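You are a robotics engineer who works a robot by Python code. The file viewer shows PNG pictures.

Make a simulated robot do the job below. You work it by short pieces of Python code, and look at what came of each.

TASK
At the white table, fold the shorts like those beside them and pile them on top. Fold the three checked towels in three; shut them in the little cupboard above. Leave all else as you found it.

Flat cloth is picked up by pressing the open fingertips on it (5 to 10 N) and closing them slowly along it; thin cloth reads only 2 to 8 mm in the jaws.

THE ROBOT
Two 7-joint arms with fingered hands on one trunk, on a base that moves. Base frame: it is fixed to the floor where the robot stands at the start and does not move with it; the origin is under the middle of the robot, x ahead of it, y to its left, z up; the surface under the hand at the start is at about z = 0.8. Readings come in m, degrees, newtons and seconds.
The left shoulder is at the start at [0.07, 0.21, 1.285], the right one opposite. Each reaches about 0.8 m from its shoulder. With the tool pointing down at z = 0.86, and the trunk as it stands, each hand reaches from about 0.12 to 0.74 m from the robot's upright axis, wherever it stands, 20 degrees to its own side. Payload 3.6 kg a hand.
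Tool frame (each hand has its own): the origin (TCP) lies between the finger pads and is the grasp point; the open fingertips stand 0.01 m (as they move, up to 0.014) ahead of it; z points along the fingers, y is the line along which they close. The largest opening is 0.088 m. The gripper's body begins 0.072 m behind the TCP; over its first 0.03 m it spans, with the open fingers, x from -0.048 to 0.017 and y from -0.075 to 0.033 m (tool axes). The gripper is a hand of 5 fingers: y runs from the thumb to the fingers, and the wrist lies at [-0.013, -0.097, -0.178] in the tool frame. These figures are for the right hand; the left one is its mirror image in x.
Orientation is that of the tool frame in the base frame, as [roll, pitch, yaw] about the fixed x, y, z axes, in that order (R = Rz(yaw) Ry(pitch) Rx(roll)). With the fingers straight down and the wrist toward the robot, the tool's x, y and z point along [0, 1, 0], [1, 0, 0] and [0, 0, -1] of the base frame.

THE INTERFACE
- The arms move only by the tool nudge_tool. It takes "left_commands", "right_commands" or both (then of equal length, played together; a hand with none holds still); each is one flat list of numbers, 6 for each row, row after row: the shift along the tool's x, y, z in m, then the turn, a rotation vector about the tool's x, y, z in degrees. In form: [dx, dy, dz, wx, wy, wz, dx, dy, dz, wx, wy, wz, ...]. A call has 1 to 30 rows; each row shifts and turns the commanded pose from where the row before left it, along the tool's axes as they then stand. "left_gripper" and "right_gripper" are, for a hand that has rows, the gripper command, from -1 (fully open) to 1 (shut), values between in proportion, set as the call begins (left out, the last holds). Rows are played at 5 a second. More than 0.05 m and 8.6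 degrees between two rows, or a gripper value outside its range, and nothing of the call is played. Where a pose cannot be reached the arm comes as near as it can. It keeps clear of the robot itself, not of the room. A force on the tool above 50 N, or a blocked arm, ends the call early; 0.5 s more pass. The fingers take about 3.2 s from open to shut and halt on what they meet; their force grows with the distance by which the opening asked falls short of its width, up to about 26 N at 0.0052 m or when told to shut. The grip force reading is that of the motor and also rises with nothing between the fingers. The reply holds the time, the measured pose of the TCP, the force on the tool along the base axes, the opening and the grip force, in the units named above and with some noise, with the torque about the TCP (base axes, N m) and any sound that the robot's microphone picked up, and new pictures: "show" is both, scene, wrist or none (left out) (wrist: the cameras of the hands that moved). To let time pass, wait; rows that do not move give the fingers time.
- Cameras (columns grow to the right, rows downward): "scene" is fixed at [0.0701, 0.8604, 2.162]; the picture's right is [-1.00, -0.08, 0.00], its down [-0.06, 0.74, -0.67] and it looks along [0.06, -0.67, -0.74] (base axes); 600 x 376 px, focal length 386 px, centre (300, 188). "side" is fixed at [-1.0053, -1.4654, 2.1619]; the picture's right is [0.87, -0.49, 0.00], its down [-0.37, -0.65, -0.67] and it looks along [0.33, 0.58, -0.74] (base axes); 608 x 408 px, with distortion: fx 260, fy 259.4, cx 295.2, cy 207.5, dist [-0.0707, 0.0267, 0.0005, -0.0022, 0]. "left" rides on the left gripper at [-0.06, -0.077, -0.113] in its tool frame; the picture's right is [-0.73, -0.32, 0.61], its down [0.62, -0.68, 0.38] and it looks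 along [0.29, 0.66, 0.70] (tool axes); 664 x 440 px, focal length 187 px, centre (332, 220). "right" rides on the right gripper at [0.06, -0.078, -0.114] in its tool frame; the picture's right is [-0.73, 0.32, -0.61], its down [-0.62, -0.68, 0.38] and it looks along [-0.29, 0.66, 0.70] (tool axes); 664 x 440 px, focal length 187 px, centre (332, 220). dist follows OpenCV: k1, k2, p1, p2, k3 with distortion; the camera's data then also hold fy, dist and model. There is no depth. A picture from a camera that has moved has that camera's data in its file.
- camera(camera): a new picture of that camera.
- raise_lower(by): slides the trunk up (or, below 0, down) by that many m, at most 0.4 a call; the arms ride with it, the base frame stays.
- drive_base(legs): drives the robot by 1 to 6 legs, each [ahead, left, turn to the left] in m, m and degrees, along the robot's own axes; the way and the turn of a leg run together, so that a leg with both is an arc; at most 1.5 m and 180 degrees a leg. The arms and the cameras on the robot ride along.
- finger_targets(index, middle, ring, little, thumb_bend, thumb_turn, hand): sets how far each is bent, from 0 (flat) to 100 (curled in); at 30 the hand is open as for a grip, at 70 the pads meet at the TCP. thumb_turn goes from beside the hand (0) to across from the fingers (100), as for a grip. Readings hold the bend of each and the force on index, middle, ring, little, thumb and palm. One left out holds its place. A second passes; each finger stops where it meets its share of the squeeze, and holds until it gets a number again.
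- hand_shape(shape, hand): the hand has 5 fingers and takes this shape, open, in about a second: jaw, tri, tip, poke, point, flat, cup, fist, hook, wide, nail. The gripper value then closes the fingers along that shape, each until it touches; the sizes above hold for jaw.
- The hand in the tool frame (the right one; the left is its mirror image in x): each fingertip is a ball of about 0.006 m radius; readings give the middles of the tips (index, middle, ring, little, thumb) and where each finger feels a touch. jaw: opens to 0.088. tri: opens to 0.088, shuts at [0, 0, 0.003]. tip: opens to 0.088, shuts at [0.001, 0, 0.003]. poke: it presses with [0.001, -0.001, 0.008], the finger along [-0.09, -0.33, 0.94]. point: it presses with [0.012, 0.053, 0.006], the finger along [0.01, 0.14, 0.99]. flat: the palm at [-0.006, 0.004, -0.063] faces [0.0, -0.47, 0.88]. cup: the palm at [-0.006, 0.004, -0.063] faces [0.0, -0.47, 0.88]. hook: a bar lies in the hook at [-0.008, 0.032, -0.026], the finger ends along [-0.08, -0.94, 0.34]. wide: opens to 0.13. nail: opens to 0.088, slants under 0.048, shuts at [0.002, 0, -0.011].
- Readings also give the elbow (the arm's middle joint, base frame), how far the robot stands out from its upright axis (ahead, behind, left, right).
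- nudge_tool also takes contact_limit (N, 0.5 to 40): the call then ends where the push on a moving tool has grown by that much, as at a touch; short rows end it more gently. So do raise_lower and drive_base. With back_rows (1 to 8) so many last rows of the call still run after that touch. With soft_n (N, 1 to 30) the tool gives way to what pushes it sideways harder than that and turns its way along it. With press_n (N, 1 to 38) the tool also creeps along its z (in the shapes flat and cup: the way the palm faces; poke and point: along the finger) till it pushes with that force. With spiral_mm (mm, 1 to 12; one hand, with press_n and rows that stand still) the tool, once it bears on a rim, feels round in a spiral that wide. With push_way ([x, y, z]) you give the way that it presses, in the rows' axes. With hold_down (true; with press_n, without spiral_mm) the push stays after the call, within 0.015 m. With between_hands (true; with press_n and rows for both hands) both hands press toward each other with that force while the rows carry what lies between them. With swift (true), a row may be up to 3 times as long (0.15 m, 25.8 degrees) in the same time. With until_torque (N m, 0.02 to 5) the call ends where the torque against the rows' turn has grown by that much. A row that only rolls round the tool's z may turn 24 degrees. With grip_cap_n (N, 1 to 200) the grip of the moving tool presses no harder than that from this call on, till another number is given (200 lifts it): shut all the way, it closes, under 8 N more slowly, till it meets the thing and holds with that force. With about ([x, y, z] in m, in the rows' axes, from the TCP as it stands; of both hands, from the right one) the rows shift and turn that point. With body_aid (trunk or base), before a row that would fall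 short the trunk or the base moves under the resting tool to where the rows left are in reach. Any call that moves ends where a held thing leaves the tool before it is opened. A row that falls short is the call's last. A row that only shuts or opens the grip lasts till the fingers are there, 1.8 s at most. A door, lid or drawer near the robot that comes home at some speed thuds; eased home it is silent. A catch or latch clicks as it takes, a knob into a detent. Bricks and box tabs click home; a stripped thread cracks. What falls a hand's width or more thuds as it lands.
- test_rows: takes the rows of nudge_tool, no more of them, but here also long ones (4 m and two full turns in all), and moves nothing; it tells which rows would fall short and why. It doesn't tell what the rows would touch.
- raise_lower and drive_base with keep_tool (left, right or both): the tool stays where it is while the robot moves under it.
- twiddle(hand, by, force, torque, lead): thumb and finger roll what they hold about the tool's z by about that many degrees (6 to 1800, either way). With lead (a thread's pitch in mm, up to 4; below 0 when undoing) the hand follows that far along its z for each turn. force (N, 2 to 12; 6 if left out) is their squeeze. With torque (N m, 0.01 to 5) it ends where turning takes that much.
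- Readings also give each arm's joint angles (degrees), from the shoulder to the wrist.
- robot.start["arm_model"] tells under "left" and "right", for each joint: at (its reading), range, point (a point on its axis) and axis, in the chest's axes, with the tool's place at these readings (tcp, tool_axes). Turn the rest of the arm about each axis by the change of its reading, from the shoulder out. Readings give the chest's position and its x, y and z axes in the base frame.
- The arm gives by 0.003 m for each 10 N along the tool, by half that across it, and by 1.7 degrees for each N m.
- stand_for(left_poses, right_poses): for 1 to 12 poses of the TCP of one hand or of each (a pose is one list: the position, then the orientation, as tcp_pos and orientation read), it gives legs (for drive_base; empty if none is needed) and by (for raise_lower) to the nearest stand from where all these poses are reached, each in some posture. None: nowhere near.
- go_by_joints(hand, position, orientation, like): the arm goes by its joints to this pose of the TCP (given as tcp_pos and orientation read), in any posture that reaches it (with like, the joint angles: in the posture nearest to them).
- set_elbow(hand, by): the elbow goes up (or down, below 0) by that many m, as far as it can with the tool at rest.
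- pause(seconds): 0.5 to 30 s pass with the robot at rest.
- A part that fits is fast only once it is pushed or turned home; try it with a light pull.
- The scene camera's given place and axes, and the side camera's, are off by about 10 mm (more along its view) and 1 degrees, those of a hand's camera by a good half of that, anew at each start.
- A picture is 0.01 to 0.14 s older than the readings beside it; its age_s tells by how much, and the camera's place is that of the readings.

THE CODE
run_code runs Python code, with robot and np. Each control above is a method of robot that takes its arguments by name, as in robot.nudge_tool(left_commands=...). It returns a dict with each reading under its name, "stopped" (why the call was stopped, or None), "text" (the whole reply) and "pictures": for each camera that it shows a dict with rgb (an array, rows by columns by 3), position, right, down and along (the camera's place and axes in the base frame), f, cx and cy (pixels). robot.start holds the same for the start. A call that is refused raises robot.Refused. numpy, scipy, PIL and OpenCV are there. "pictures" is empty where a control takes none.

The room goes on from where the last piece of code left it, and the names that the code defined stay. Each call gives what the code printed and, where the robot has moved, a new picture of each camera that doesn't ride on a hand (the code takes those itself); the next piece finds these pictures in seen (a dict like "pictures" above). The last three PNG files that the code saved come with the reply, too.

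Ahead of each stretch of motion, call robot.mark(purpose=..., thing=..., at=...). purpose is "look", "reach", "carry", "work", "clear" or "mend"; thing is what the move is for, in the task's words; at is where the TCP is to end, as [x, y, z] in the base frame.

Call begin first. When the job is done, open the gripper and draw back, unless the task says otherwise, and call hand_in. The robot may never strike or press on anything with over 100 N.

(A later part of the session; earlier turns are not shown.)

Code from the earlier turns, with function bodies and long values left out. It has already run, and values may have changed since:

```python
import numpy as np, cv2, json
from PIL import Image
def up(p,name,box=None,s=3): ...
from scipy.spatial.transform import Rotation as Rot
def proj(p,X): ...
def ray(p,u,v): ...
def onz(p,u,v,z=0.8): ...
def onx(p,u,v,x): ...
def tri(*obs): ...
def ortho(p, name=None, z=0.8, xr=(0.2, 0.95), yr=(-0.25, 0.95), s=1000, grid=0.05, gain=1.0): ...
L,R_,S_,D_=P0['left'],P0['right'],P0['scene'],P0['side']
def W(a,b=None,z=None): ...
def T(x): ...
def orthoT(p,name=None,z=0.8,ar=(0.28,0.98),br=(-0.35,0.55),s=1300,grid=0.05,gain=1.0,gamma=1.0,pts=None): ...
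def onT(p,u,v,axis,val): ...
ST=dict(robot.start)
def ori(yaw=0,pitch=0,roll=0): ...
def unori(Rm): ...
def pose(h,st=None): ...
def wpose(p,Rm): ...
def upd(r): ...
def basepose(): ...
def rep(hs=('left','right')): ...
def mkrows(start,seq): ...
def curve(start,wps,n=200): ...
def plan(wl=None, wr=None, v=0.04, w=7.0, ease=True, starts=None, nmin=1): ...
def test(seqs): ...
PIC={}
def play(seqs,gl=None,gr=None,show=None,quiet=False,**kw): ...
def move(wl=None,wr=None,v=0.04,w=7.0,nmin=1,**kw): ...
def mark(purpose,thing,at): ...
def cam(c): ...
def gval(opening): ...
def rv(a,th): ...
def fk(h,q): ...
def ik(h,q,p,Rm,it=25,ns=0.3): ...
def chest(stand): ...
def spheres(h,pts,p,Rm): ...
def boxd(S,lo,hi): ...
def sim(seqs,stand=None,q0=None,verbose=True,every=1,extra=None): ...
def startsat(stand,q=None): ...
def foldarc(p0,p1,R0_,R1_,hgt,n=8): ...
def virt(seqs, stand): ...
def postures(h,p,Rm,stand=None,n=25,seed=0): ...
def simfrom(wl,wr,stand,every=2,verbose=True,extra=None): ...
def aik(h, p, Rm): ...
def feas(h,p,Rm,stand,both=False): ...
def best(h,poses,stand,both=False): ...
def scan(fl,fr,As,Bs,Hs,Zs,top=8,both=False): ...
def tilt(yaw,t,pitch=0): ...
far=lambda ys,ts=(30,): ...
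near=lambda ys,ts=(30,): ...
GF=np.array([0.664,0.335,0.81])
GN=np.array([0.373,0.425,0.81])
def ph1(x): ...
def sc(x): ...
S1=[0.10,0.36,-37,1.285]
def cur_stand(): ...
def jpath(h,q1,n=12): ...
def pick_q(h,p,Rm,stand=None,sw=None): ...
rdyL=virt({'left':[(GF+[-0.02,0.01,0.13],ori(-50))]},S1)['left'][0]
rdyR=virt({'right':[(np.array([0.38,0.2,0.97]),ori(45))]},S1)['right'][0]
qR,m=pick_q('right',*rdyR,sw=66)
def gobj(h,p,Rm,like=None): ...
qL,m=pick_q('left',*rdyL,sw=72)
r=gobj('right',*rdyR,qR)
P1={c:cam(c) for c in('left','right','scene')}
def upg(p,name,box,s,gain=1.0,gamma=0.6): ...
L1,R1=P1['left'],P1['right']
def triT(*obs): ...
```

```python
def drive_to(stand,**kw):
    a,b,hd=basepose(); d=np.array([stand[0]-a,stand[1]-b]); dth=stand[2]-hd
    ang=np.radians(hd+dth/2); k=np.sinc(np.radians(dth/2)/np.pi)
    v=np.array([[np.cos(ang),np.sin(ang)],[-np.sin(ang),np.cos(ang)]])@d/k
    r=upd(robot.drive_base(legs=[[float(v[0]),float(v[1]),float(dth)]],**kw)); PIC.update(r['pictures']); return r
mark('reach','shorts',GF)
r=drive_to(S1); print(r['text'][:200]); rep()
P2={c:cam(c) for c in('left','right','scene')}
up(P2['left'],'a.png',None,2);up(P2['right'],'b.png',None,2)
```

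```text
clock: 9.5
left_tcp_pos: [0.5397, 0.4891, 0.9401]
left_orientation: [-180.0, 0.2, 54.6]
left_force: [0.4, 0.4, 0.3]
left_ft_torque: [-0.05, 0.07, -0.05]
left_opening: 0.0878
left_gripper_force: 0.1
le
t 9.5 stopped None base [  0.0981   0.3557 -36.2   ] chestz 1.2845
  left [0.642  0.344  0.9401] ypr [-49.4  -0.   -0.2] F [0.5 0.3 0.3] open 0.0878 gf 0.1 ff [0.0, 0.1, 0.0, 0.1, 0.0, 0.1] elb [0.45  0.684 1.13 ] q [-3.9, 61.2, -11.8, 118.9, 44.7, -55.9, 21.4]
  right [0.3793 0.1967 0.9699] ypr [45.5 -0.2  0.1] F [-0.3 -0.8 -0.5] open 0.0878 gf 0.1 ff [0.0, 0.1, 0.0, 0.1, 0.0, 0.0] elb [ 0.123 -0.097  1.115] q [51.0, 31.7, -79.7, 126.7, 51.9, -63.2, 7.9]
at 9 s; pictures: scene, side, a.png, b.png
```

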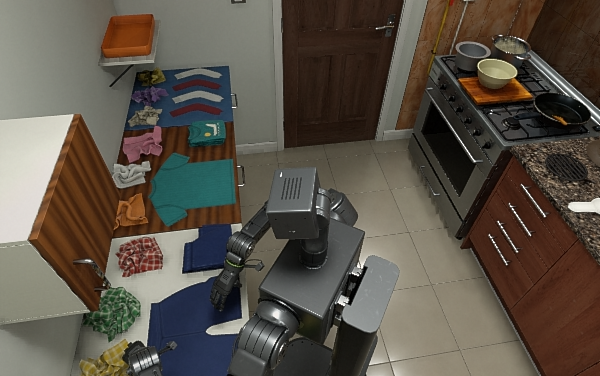

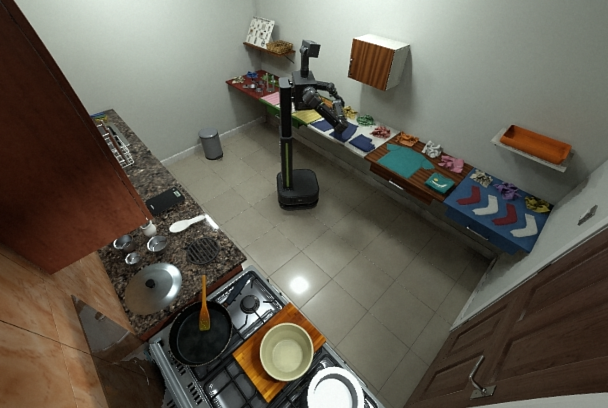

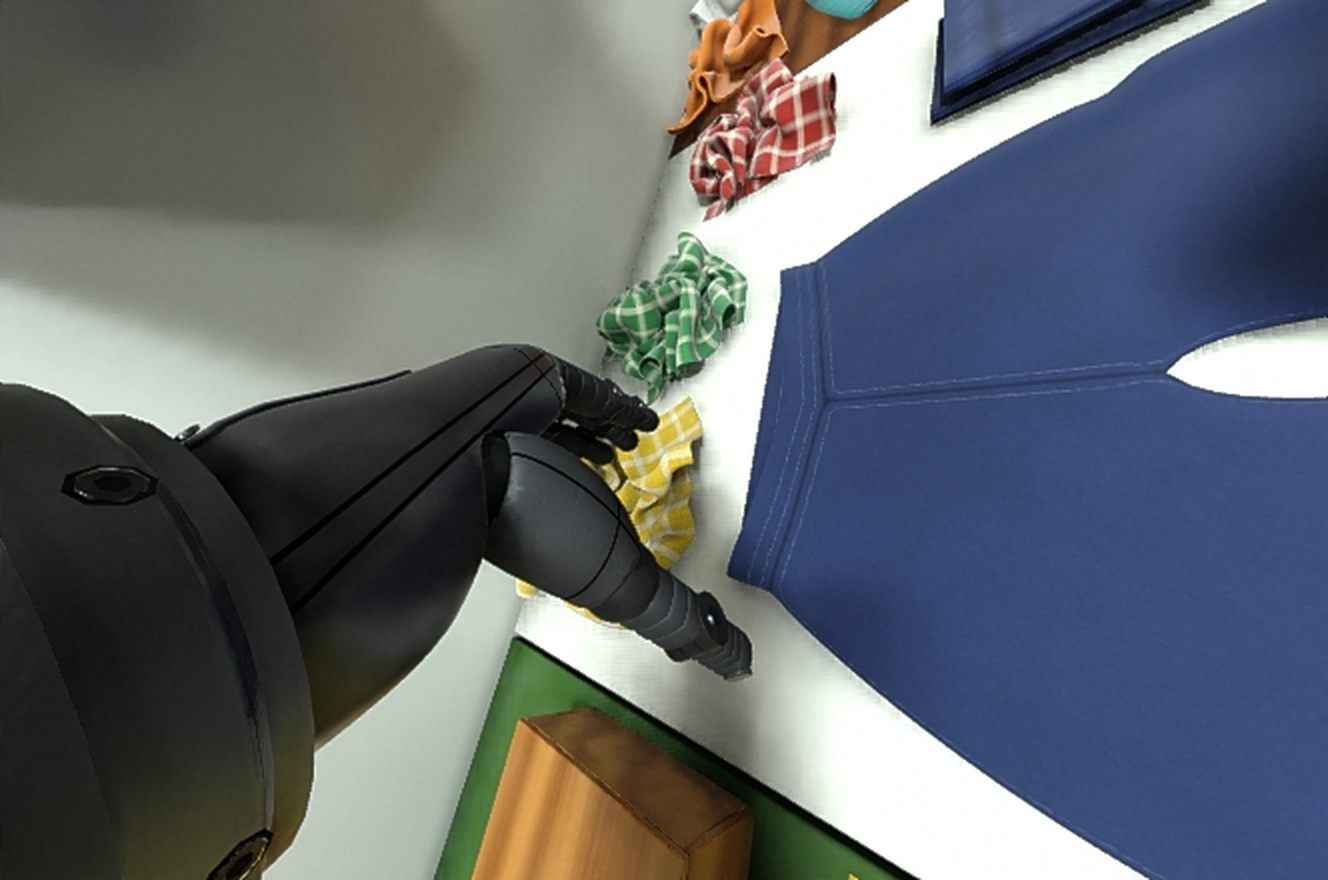

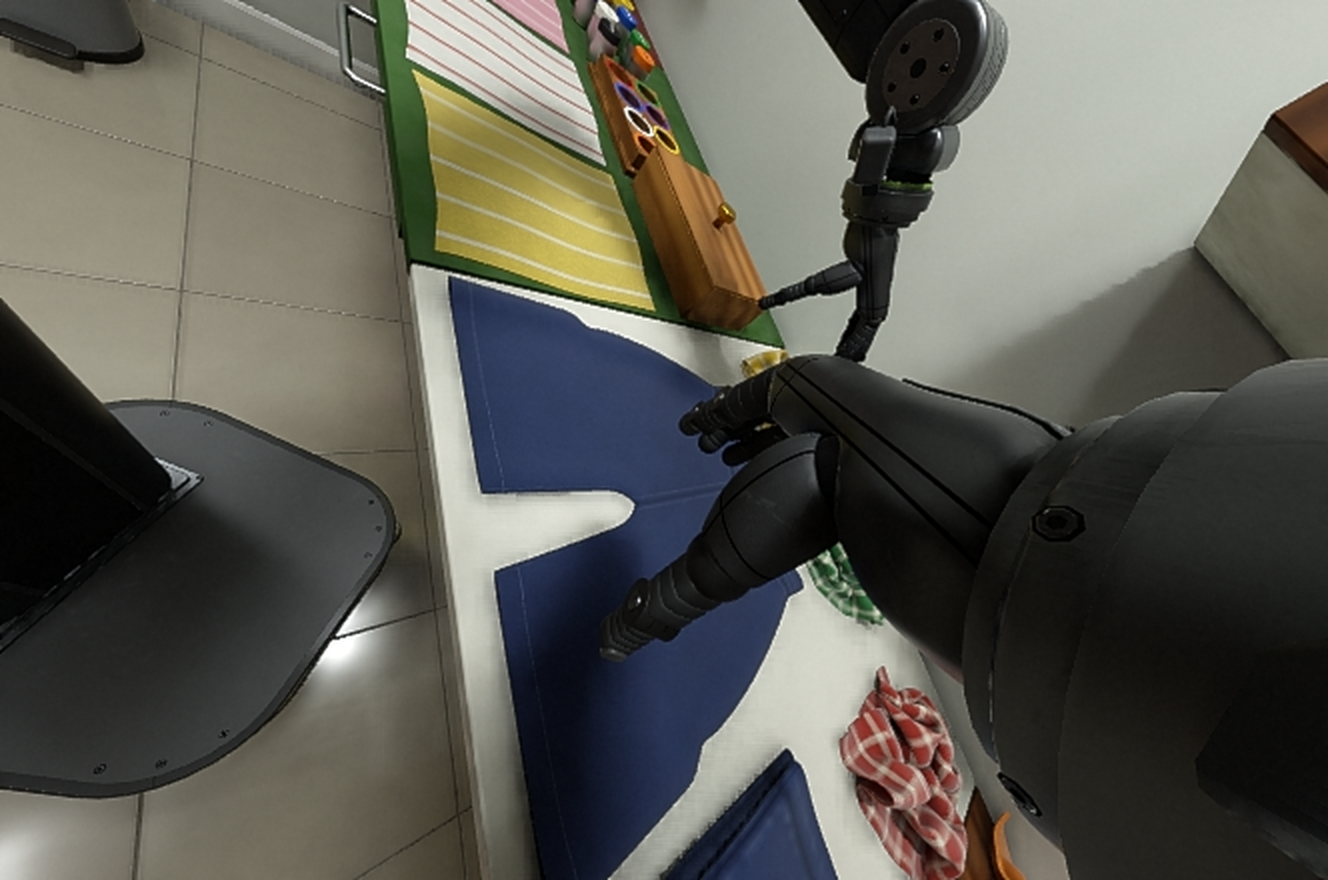

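```python
from scipy.optimize import least_squares
L2,R2=P2['left'],P2['right']
def sub(p,u,v,w=3):
    g=cv2.cvtColor(np.asarray(p['rgb']).astype(np.uint8),cv2.COLOR_RGB2GRAY).astype(np.float32)
    c=cv2.cornerSubPix(g,np.array([[[u-0.5,v-0.5]]],np.float32),(w,w),(-1,-1),(3,30,0.01))[0,0]+0.5
    return (c if np.hypot(c[0]-u,c[1]-v)<1.6 else np.array([u,v]))
OBS=[] # (camname,pic,feature,u,v)
def add(cn,p,d,s=2):
    for k,(u,v) in d.items(): OBS.append((cn,p,k,*sub(p,u/s,v/s)))
add('left',L,dict(wL=(768,547),wR=(875,430),hRo=(1228,527),hRi=(1079,660),hLi=(1037,697),hLo=(911,810),cBR=(913,57),tBR=(888,244),mWL=(999,406),cTL=(17,88),tFL=(920,844),sj=(849,513),redc=(1003,275)))
add('right',R_,dict(wL=(94,261),wR=(358,380),hRo=(268,637),cBR=(596,250),tBR=(589,382),mWL=(401,473),tFR=(483,696),sj=(207,356),yelc=(299,303)))
add('left',L1,dict(wL=(547,603),wR=(688,368),hRi=(1183,821),mWL=(855,273),tBR=(699,147),sj=(655,514),redc=(832,113)))
add('right',R1,dict(hRi=(605,348),hRo=(583,519),hLo=(624,217),hLi=(611,312),cBL=(1159,162),redc=(866,810)))
add('left',L2,dict(wL=(728,575),wR=(781,270),mWL=(931,125),sj=(829,401),yelc=(692,397),tBL=(514,635)))
add('right',R2,dict(hRi=(495,571),hLi=(482,493),hLo=(449,276),tFL=(411,263),mWL=(789,748),wR=(803,586)))
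add('scene',P1['scene'],dict(wR=(100+358/7,215+620/7),hRo=(100+972/7,215+395/7),mWL=(100+577/7,215+410/7),sj=(100+438/7,215+860/7),yelc=(100+177/7,215+868/7),tBR=(100+86/7,215+165/7),redc=(100+383/7,215+158/7)),1)
add('scene',S_,dict(hRi=(968/4,100+872/4),hLi=(971/4,100+934/4),tFR=(966/4,100+493/4),cTL=(148/4,100+555/4),cBL=(388/4,100+843/4),cBR=(482/4,100+375/4)),1)
CAL={c:np.zeros(6) for c in('left','right','scene')}
def fix(p,x):
    q=dict(p); Cm=np.stack([p['right'],p['down'],p['along']],1)
    q['position']=p['position']+Cm@x[:3]; Cm=Cm@Rot.from_rotvec(x[3:]).as_matrix()
    q['right'],q['down'],q['along']=Cm[:,0],Cm[:,1],Cm[:,2]; return q
def bundle():
    fs=sorted({o[2] for o in OBS}); fs=[f for f in fs if sum(o[2]==f for o in OBS)>=2]
    X0=np.array([tri(*[(o[1],o[3],o[4]) for o in OBS if o[2]==f])[0] for f in fs]); cn=list(CAL)
    def res(x):
        r=[]
        for c,p,f,u,v in OBS:
            if f in fs:
                i=fs.index(f); k=cn.index(c); r+=list((proj(fix(p,x[6*k:6*k+6]),x[18+3*i:21+3*i])-[u,v])/0.7)
        sg=np.r_[[0.005]*3,[0.009]*3,[0.005]*3,[0.009]*3,[0.01,0.01,0.02],[0.017]*3]
        return np.r_[r,x[:18]/sg]
    s=least_squares(res,np.r_[np.zeros(18),X0.ravel()],loss='soft_l1')
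    for k,c in enumerate(cn): CAL[c]=s.x[6*k:6*k+6]; print(c,CAL[c][:3],np.degrees(CAL[c][3:]))
    r=res(s.x)[:-18].reshape(-1,2)*0.7; oo=[o for o in OBS if o[2] in fs]
    print('rms',np.sqrt((r**2).mean()))
    for i,f in enumerate(fs): print(f,T(s.x[18+3*i:21+3*i]),[round(float(np.linalg.norm(r[j])),1) for j,o in enumerate(oo) if o[2]==f])
bundle()
```

```text
left [-0.0016  0.0026  0.004 ] [-0.0917 -0.3765 -0.127 ]
right [-0.0007  0.0011 -0.005 ] [ 0.3365 -0.2262  0.5923]
scene [ 0.0137 -0.0023 -0.0029] [ 0.0073  0.5988 -0.5126]
rms 0.9948808260498954
cBL [0.6919 0.3129 1.2195] [0.0, 0.0]
cBR [ 0.6905 -0.0874  1.2203] [0.2, 0.1, 0.4]
cTL [0.6881 0.3151 1.5396] [0.0, 0.1]
hLi [0.3575 0.2569 0.8053] [0.2, 0.9, 0.2, 0.0]
hLo [0.3581 0.449  0.809 ] [0.6, 0.4, 0.4]
hRi [0.3569 0.2012 0.8071] [0.5, 0.2, 0.5, 0.2, 0.1]
hRo [0.3572 0.0076 0.8068] [0.4, 0.1, 0.1, 0.3]
mWL [ 0.5783 -0.017   0.8052] [0.3, 0.6, 0.2, 0.5, 0.4, 0.3]
redc [ 0.702  -0.2178  0.8015] [0.3, 0.5, 0.3, 0.8]
sj [0.6341 0.2299 0.8039] [2.3, 0.1, 0.2, 0.4, 0.2]
tBR [ 0.9182 -0.2349  0.8033] [0.7, 0.6, 0.6, 10.0]
tFL [0.3335 0.4656 0.7962] [0.1, 0.1]
tFR [ 0.3337 -0.2347  0.8027] [0.2, 0.4]
wL [0.6873 0.3613 0.8111] [0.5, 0.3, 1.7, 0.3]
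wR [0.688  0.0931 0.8079] [0.5, 0.7, 0.3, 0.3, 0.4, 0.4]
yelc [0.7655 0.2093 0.8008] [0.3, 0.3, 0.7]
at 9 s; pictures: none, as the robot has not moved
```

```python
def cam(c):
    p=robot.camera(camera=c)['pictures'][c]
    q=fix(p,CAL[c]) if c in CAL else p
    q['raw']=p; PIC[c]=q; return q
GF=np.array([0.662,0.337,0.812]);GN=np.array([0.383,0.419,0.812]); BC=0.228
def fold1(gf,gn):
    wl=foldarc(gf,[gf[0],2*BC-gf[1]+0.002,0.826],ori(-50),tilt(-50,35),0.085,8)
    wr=foldarc(gn,[gn[0],2*BC-gn[1]+0.002,0.832],ori(55),tilt(42,35),0.155,8)
    return wl,wr
up_=np.array([0,0,1.])
wl0=[(GF+[-0.006,0.002,0.06],ori(-50)),(GF+0.02*up_,ori(-50))]
wr0=[(GN+[0,-0.04,0.075],ori(54)),(GN+0.02*up_,ori(55))]
wl,wr=fold1(GF,GN)
s=plan(wl0+[(GF,ori(-50))]+wl,wr0+[(GN,ori(55))]+wr); print(len(s['left'])); print(test(s)); sim(s,every=2);
```

```text
23
every row is in reach
left fingertips at the last pose, as now bent (base frame): [[0.647, 0.253, 0.801], [0.657, 0.262, 0.805], [0.666, 0.271, 0.813], [0.674, 0.272, 0.831], [0.574, 0.3, 0.847]]
right fingertips at the last pose, as now bent (base frame): [[0.387, 0.168, 0.851], [0.398, 0.164, 0.845], [0.41, 0.156, 0.841], [0.421, 0.14, 0.848], [0.333, 0.095, 0.812]]
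 err 0.000 margin 11 arms 0.112 cup 0.080 body 0.006 table 0.053  | qL [ 64.   7. -95.  40.  53. -65.  27.] qR [ 29.  33. -53.  69. 118. -64. -74.]
at 9 s; pictures: scene, side
```

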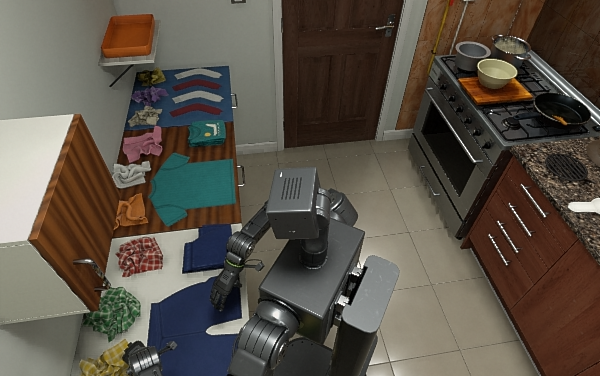

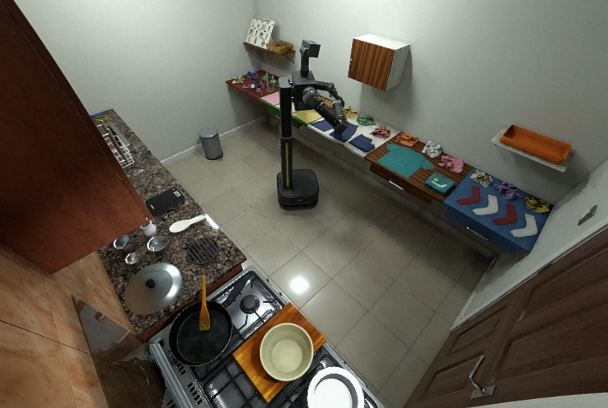

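```python
mark('reach','shorts',GF)
move(wl0,wr0,gl=gval(0.05),gr=gval(0.05))
print(ST['left_fingertips'],ST['right_fingertips'])
def tips(h):
    p,Rm=pose(h); return np.array(ST[h+'_fingertips'])@Rm.T+p
print(tips('left'),tips('right'))
def both(n1='a.png',n2='b.png',s=2,gl=0.8,gr=0.65):
    l=cam('left');r=cam('right'); upg(l,n1,(0,0,664,440),s,1,gl);upg(r,n2,(0,0,664,440),s,1,gr); return l,r
L3,R3=both()
```

```text
t 11.9 stopped None base [  0.0981   0.3557 -36.2   ] chestz 1.2844
  left [0.6616 0.3362 0.8322] ypr [-50.    0.2  -0. ] F [0.3 0.3 0.6] open 0.049 gf 0.0 ff [0.0, 0.0, 0.0, 0.0, 0.0, 0.0] elb [0.436 0.647 1.078] q [0.7, 49.7, -21.5, 99.2, 39.7, -43.8, 10.7]
  right [0.3827 0.419  0.8321] ypr [54.9  0.2 -0.1] F [-0.4 -0.5  0.2] open 0.0493 gf 0.1 ff [0.0, 0.0, 0.0, 0.1, 0.0, 0.1] elb [0.181 0.083 1.024] q [31.7, -2.5, -95.4, 93.5, 26.8, -55.3, 7.9]
[[-0.0051, 0.032, 0.0038], [0.0085, 0.0307, 0.0032], [0.0232, 0.0299, -0.0004], [0.0362, 0.0328, -0.0105], [0.0001, -0.0311, 0.0017]] [[0.0054, 0.0309, 0.0038], [-0.0092, 0.031, 0.0036], [-0.0235, 0.0307, -0.0001], [-0.0373, 0.0328, -0.0101], [-0.0004, -0.0322, 0.0019]]
[[0.6783 0.3084 0.8285]
 [0.6878 0.3182 0.8291]
 [0.6986 0.3282 0.8327]
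 [0.7104 0.3344 0.8428]
 [0.6417 0.3601 0.8304]] [[0.3961 0.4473 0.8284]
 [0.4081 0.439  0.8286]
 [0.4196 0.4306 0.8323]
 [0.4321 0.4243 0.8424]
 [0.3645 0.3924 0.8301]]
at 12 s; pictures: scene, side, a.png, b.png
```

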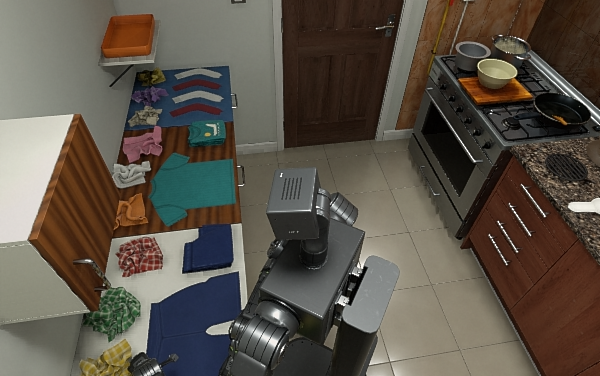

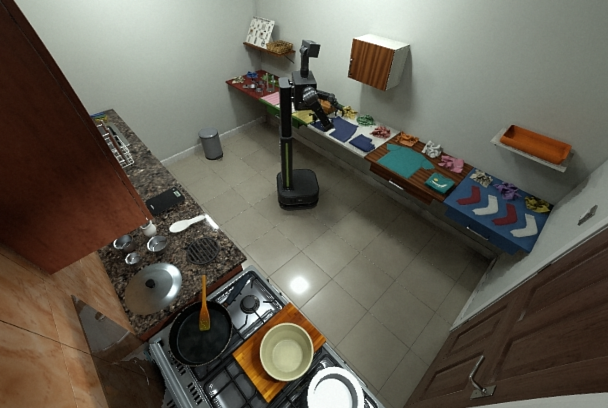

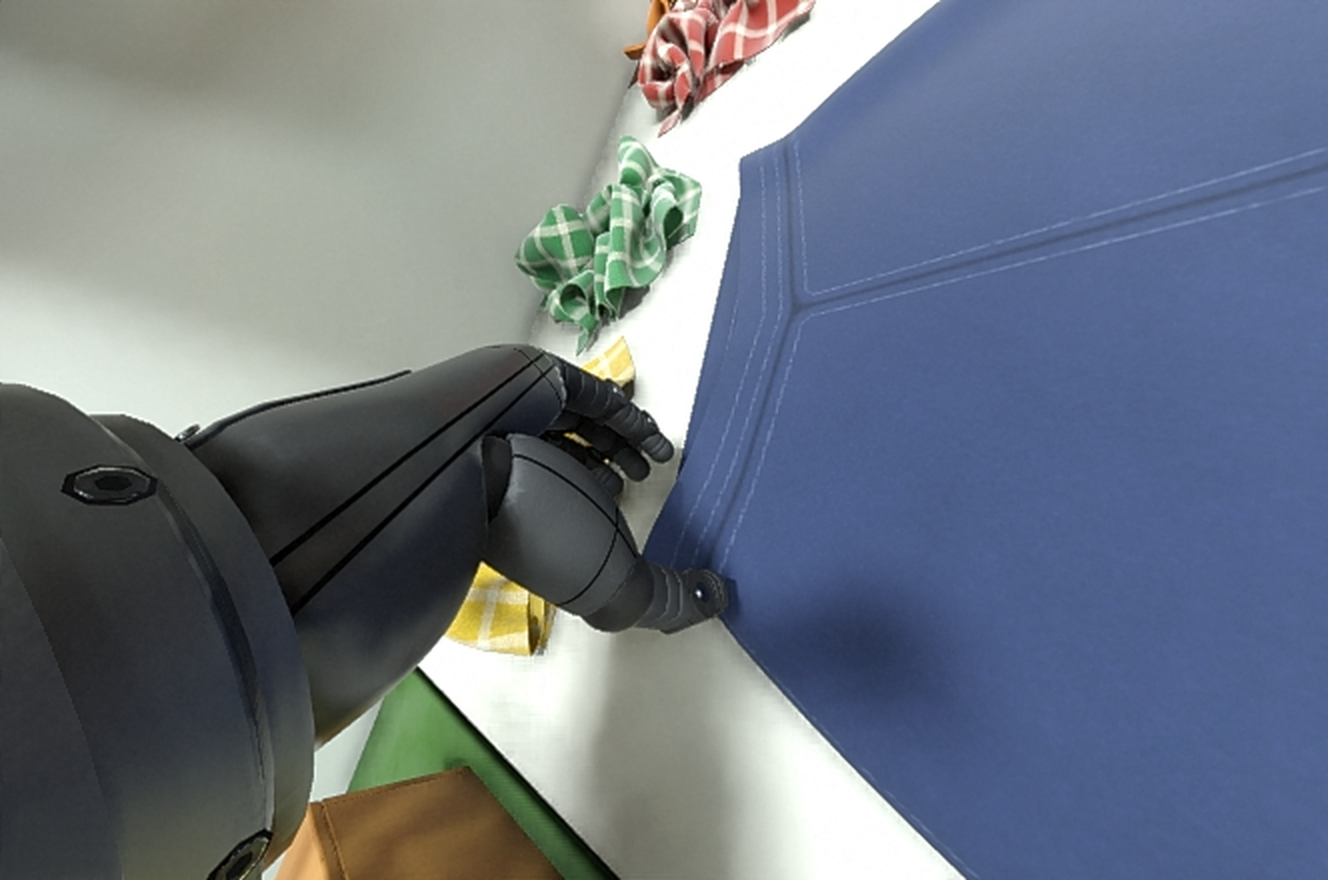

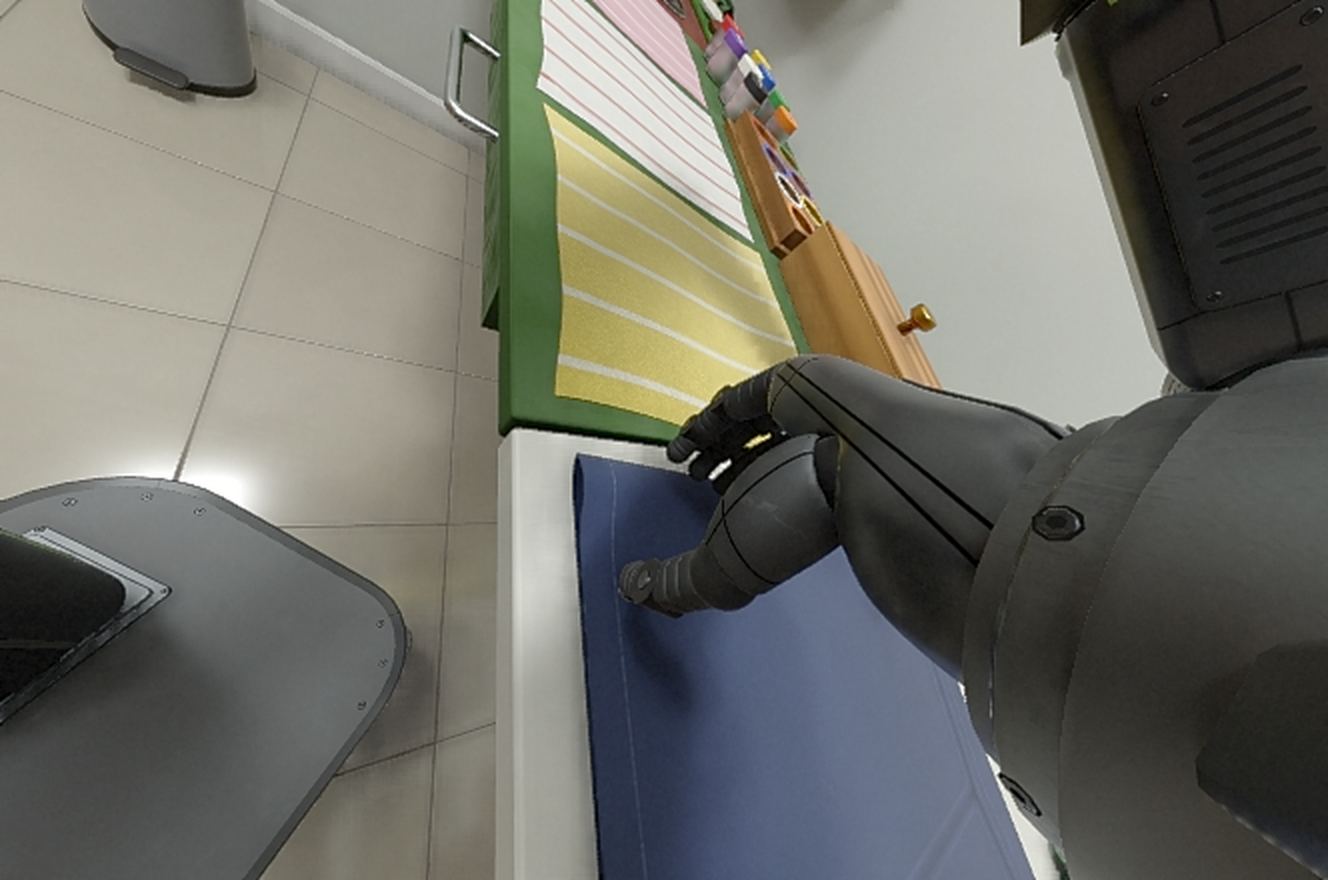

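```python
a=orthoT(L3,None,z=0.806,ar=(0.58,0.74),br=(0.26,0.42),s=4000,grid=0.02,pts=tips('left'),gamma=0.7)
b=orthoT(R3,None,z=0.806,ar=(0.31,0.47),br=(0.34,0.50),s=4000,grid=0.02,pts=tips('right'),gamma=0.6)
Image.fromarray(np.hstack([a,b])).save('a.png')
```

```text
at 12 s; pictures: a.png
```

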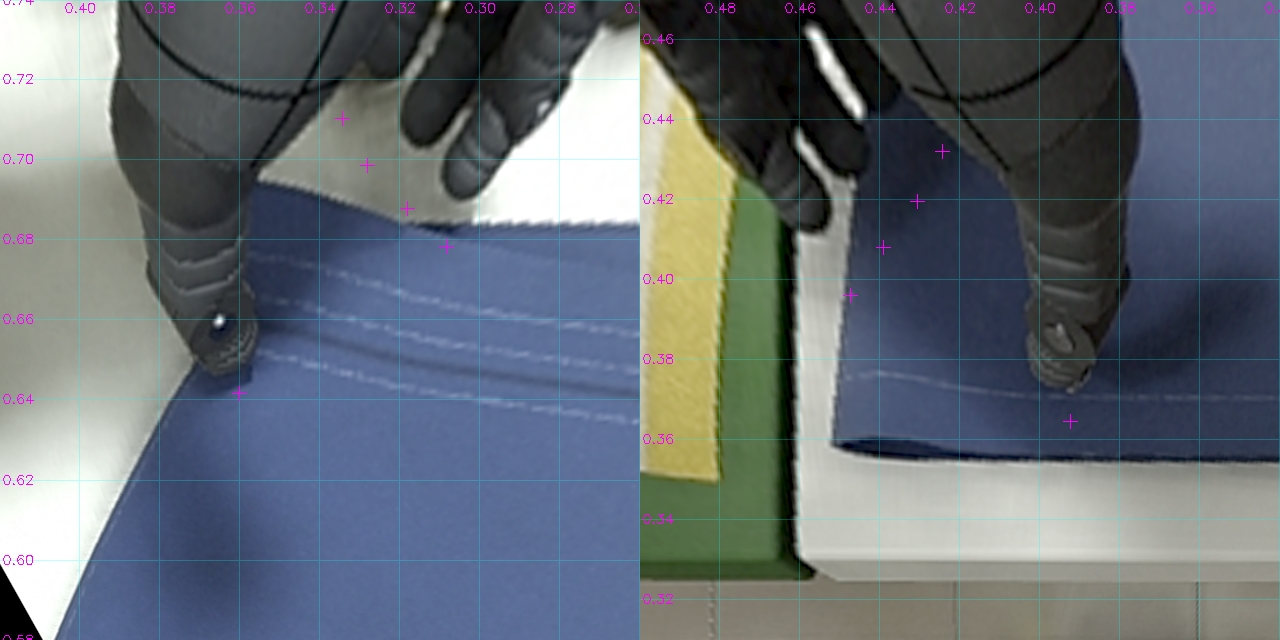

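```python
def still(hs,n,gl=None,gr=None,quiet=False,**kw):
    a=dict(kw)
    for h in hs: a[h+'_commands']=[0.0]*(6*n)
    if gl is not None:a['left_gripper']=float(gl)
    if gr is not None:a['right_gripper']=float(gr)
    r=upd(robot.nudge_tool(**a))
    if r['stopped']: print('STOP',r['stopped'])
    if not quiet: rep(hs)
    return r
GF=np.array([0.657,0.335,0.812]);GN=np.array([0.384,0.416,0.812])
B=('left','right')
move([(GF+0.004*up_,ori(-50))],[(GN+0.004*up_,ori(55))],v=0.012,press_n=7,nmin=4)
r=still(B,10,gl=1,gr=1,press_n=7); print(r['text'])
both();
```

```text
t 13.3 stopped None base [  0.0981   0.3557 -36.2   ] chestz 1.2847
  left [0.6576 0.3353 0.8117] ypr [-49.9   0.3   0.2] F [ 0.4  0.8 11. ] open 0.049 gf 0.0 ff [0.1, 0.0, 0.1, 0.0, 0.0, 0.0] elb [0.431 0.64  1.069] q [0.7, 47.5, -22.8, 95.8, 38.0, -41.2, 9.7]
  right [0.3836 0.4165 0.8106] ypr [54.9  0.3 -0.2] F [ 0.4 -0.8  7.4] open 0.0493 gf 0.1 ff [0.0, 0.1, 0.1, 0.0, 0.0, 0.1] elb [0.177 0.086 1.021] q [30.8, -2.6, -96.0, 89.2, 26.9, -51.3, 6.2]
t 18.6 stopped None base [  0.0981   0.3557 -36.2   ] chestz 1.2844
  left [0.6561 0.3352 0.8124] ypr [-50.   -0.2   0.2] F [-1.   0.6  6.2] open 0.0 gf 25.4 ff [0.1, 0.0, 0.1, 0.0, 0.0, 0.0] elb [0.431 0.64  1.07 ] q [0.7, 47.6, -22.8, 96.3, 38.1, -42.0, 9.9]
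  right [0.3845 0.4162 0.8113] ypr [55.   0.1  0.2] F [ 1.1 -0.9  6.2] open 0.0 gf 26.0 ff [0.0, 0.0, 0.0, 0.1, 0.0, 0.1] elb [0.179 0.085 1.022] q [31.0, -2.7, -95.8, 89.1, 27.7, -51.5, 5.9]
clock: 18.6
left_tcp_pos: [0.5555, 0.484, 0.8124]
left_orientation: [-179.8, -0.2, 54.0]
left_force: [-1.1, 0.3, 6.2]
left_mean force: [-2.02, 0.57, 6.73]
left_ft_torque: [0.01, 0.12, -0.03]
left_opening: 0.0
left_gripper_force: 25.4
left_shape: jaw
left_bend: [71.0, 72.0, 72.0, 72.0, 67.0, 100.0]
left_finger forces: [0.1, 0.0, 0.1, 0.0, 0.0, 0.0]
left_fingertips: [[-0.0048, 0.0021, 0.003], [0.0094, -0.0028, 0.0028], [0.023, -0.0016, 0.0008], [0.0348, -0.0007, -0.0109], [-0.0018, -0.0104, 0.0023]]
left_joint angles: [0.7, 47.6, -22.8, 96.3, 38.1, -42.0, 9.9]
left_elbow: [0.263, 0.725, 1.07]
right_tcp_pos: [0.2724, 0.4969, 0.8113]
right_orientation: [179.9, -0.2, 159.0]
right_force: [1.3, -0.6, 6.2]
right_mean force: [2.38, -0.44, 6.95]
right_ft_torque: [-0.02, 0.02, 0.06]
right_opening: 0.0
right_gripper_force: 26.0
right_shape: jaw
right_bend: [70.0, 71.0, 72.0, 72.0, 69.0, 100.0]
right_finger forces: [0.0, 0.0, 0.0, 0.1, 0.0, 0.1]
right_fingertips: [[0.0066, 0.0021, 0.0031], [-0.0104, 0.0014, 0.0047], [-0.0225, -0.0018, 0.0007], [-0.0351, 0.0001, -0.0099], [-0.0016, -0.0073, 0.0025]]
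right_joint angles: [31.0, -2.7, -95.8, 89.1, 27.7, -51.5, 5.9]
right_elbow: [0.153, 0.126, 1.022]
left joints allow a turn about the tool's z of: [160.0, -70.0]
right joints allow a turn about the tool's z of: [50.0, -50.0]
trunk travel left (down, up): [-0.82, 0.12]
robot x, y, heading: [0.0091, 0.3689, -22.2]
stands out: [0.5, 0.27, 0.51, 0.27]
chest position: [0.0094, 0.3669, 1.2844]
chest axes: [[0.925, -0.38, -0.0005], [0.38, 0.925, -0.0009], [0.0008, 0.0006, 1.0]]
at 19 s; pictures: scene, side, a.png, b.png
```

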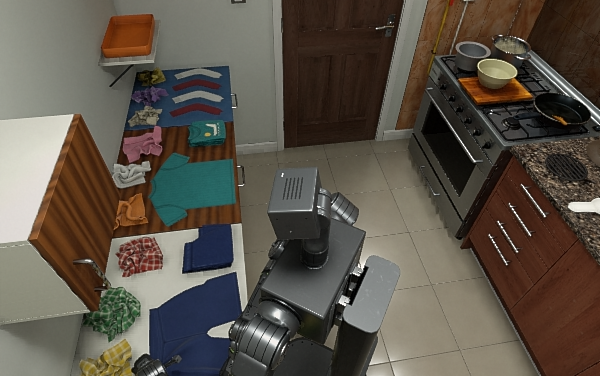

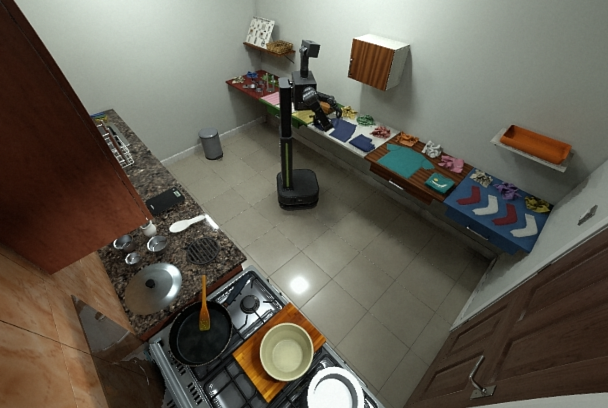

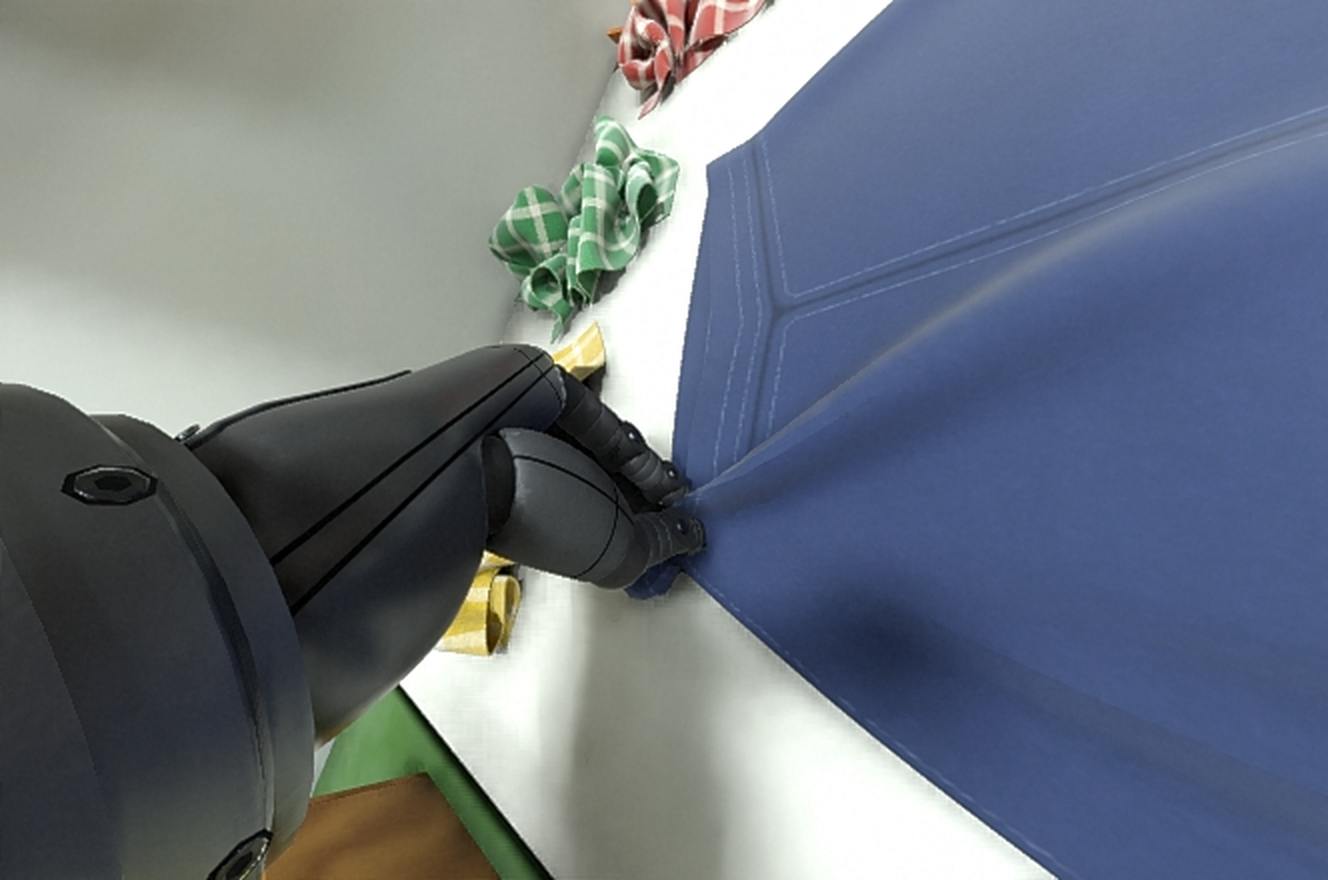

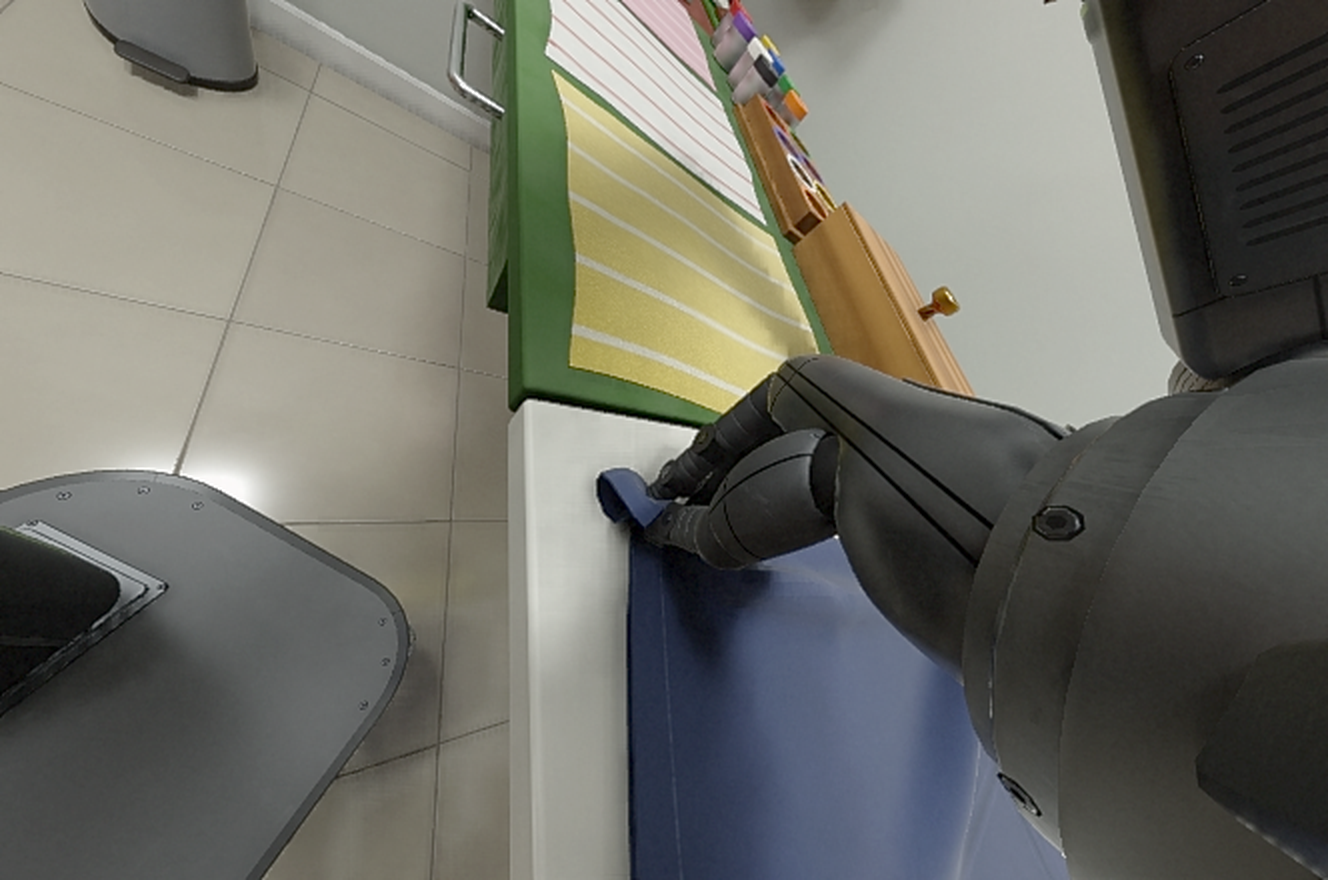

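```python
orthoT(PIC['left'],'a.png',z=0.805,gamma=0.7,ar=(0.3,0.8),br=(-0.1,0.5),s=1600);orthoT(cam('scene'),'b.png',z=0.805,gamma=0.7,ar=(0.3,0.8),br=(-0.1,0.5),s=1600);
orthoT(PIC['right'],'c.png',z=0.805,gamma=0.7,ar=(0.3,0.8),br=(-0.1,0.5),s=1600);
```

```text
at 19 s; pictures: a.png, b.png, c.png
```

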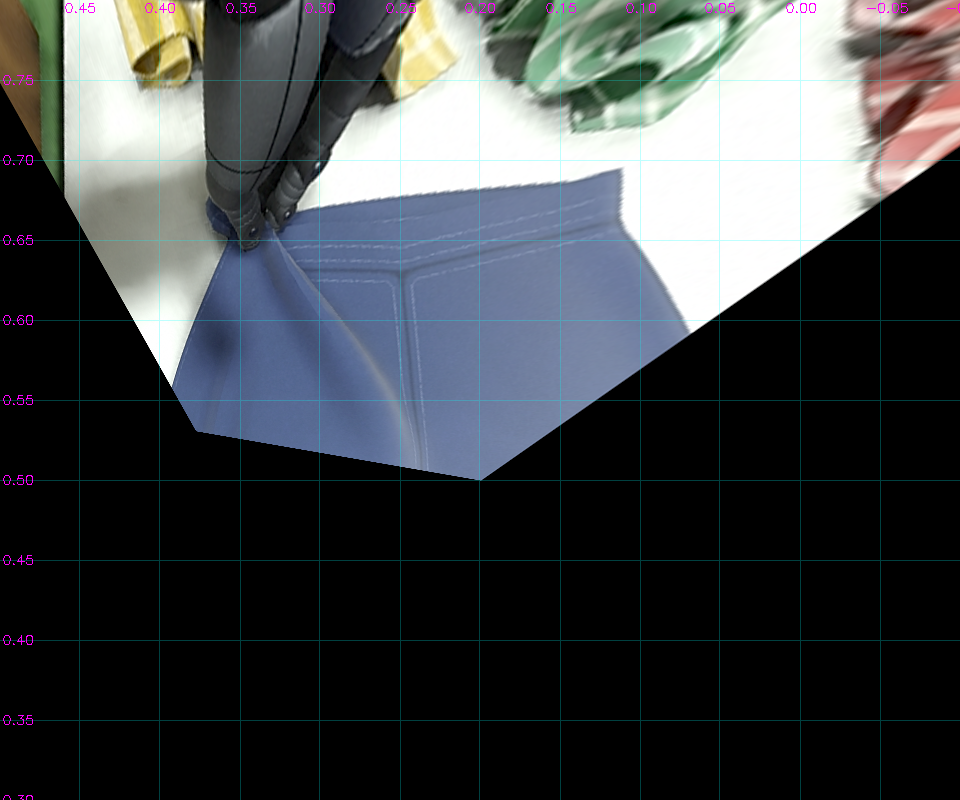

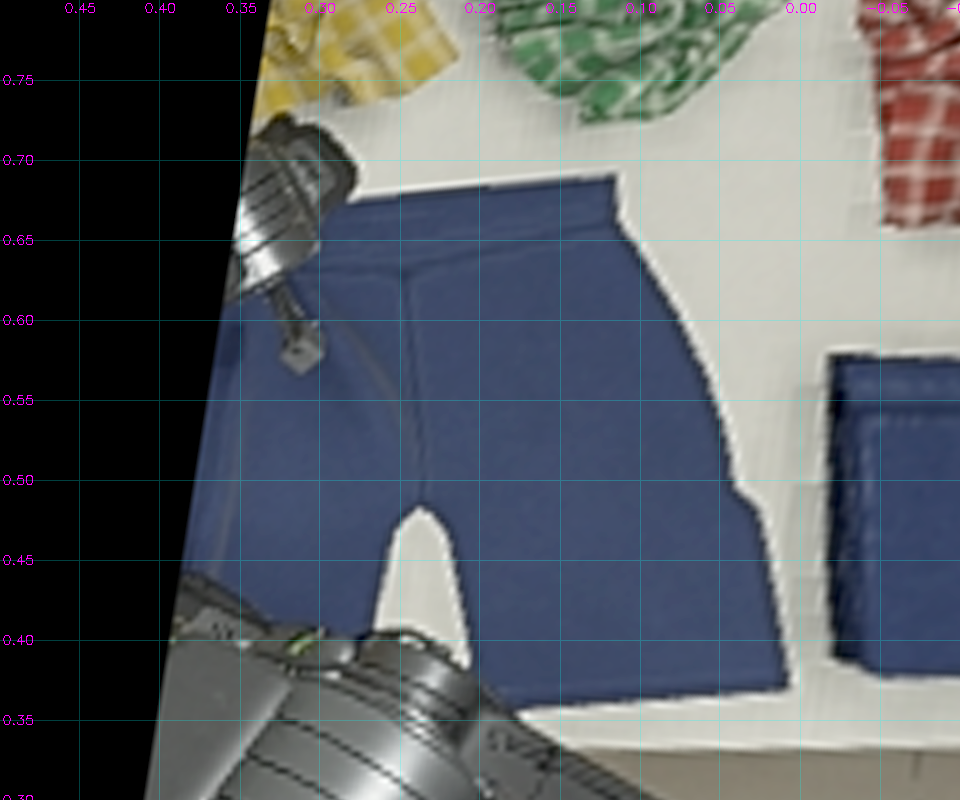

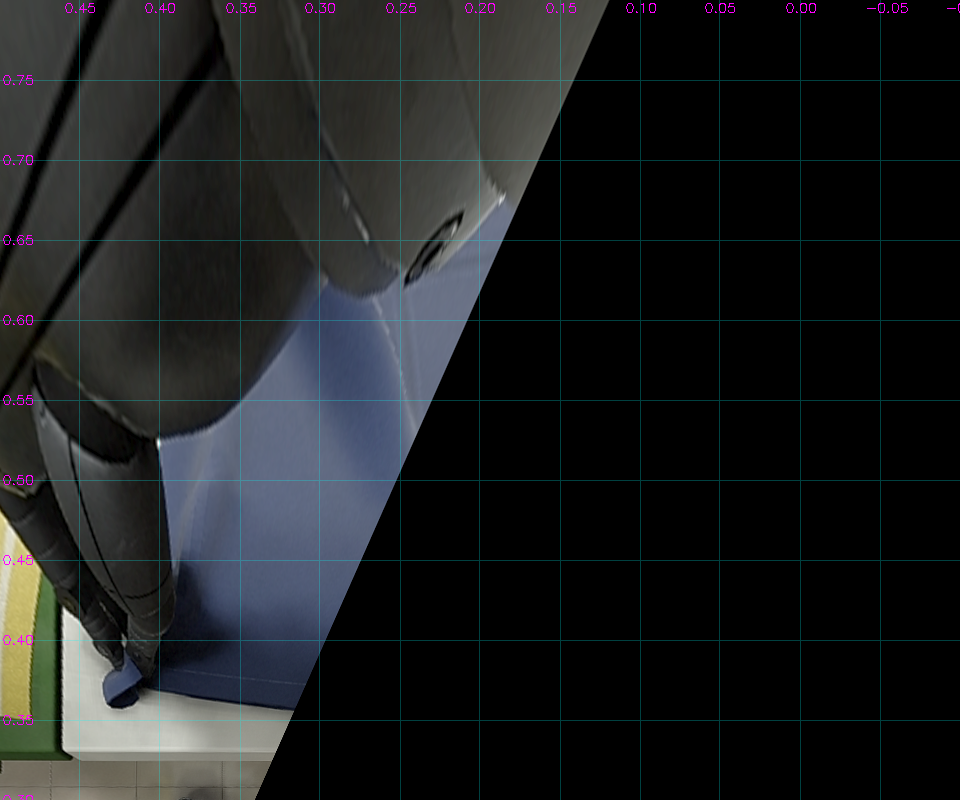

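```python
gf,gn=pose('left')[0],pose('right')[0]
EF=np.array([0.658,0.141,0.832]);EN=np.array([0.394,0.041,0.836])
wl=foldarc(gf,EF,ori(-50),tilt(-45,35),0.072,8)
wr=foldarc(gn,EN,ori(55),tilt(42,33),0.145,8)
print(test(plan(wl,wr)).split('\n')[0])
mark('work','shorts',EF)
move(wl[:5],wr[:5],v=0.028)
both();
```

```text
every row is in reach
t 21.9 stopped None base [  0.0981   0.3557 -36.2   ] chestz 1.2839
  left [0.6572 0.2004 0.8917] ypr [-44.9 -15.8  15.5] F [-4.2 -0.3  1.6] open 0.0 gf 25.5 ff [0.0, 0.1, 0.1, 0.0, 0.1, 0.0] elb [0.519 0.491 1.093] q [41.0, 33.9, -54.3, 90.2, 28.2, -81.5, 28.2]
  right [0.3912 0.1558 0.9605] ypr [45.5 14.2 14.7] F [ 4.2 -0.5 -3.4] open 0.0 gf 26.0 ff [0.0, 0.0, 0.0, 0.1, 0.0, 0.1] elb [ 0.068 -0.099  1.097] q [40.3, 38.7, -66.1, 113.6, 84.4, -50.7, -24.4]
at 22 s; pictures: scene, side, a.png, b.png
```

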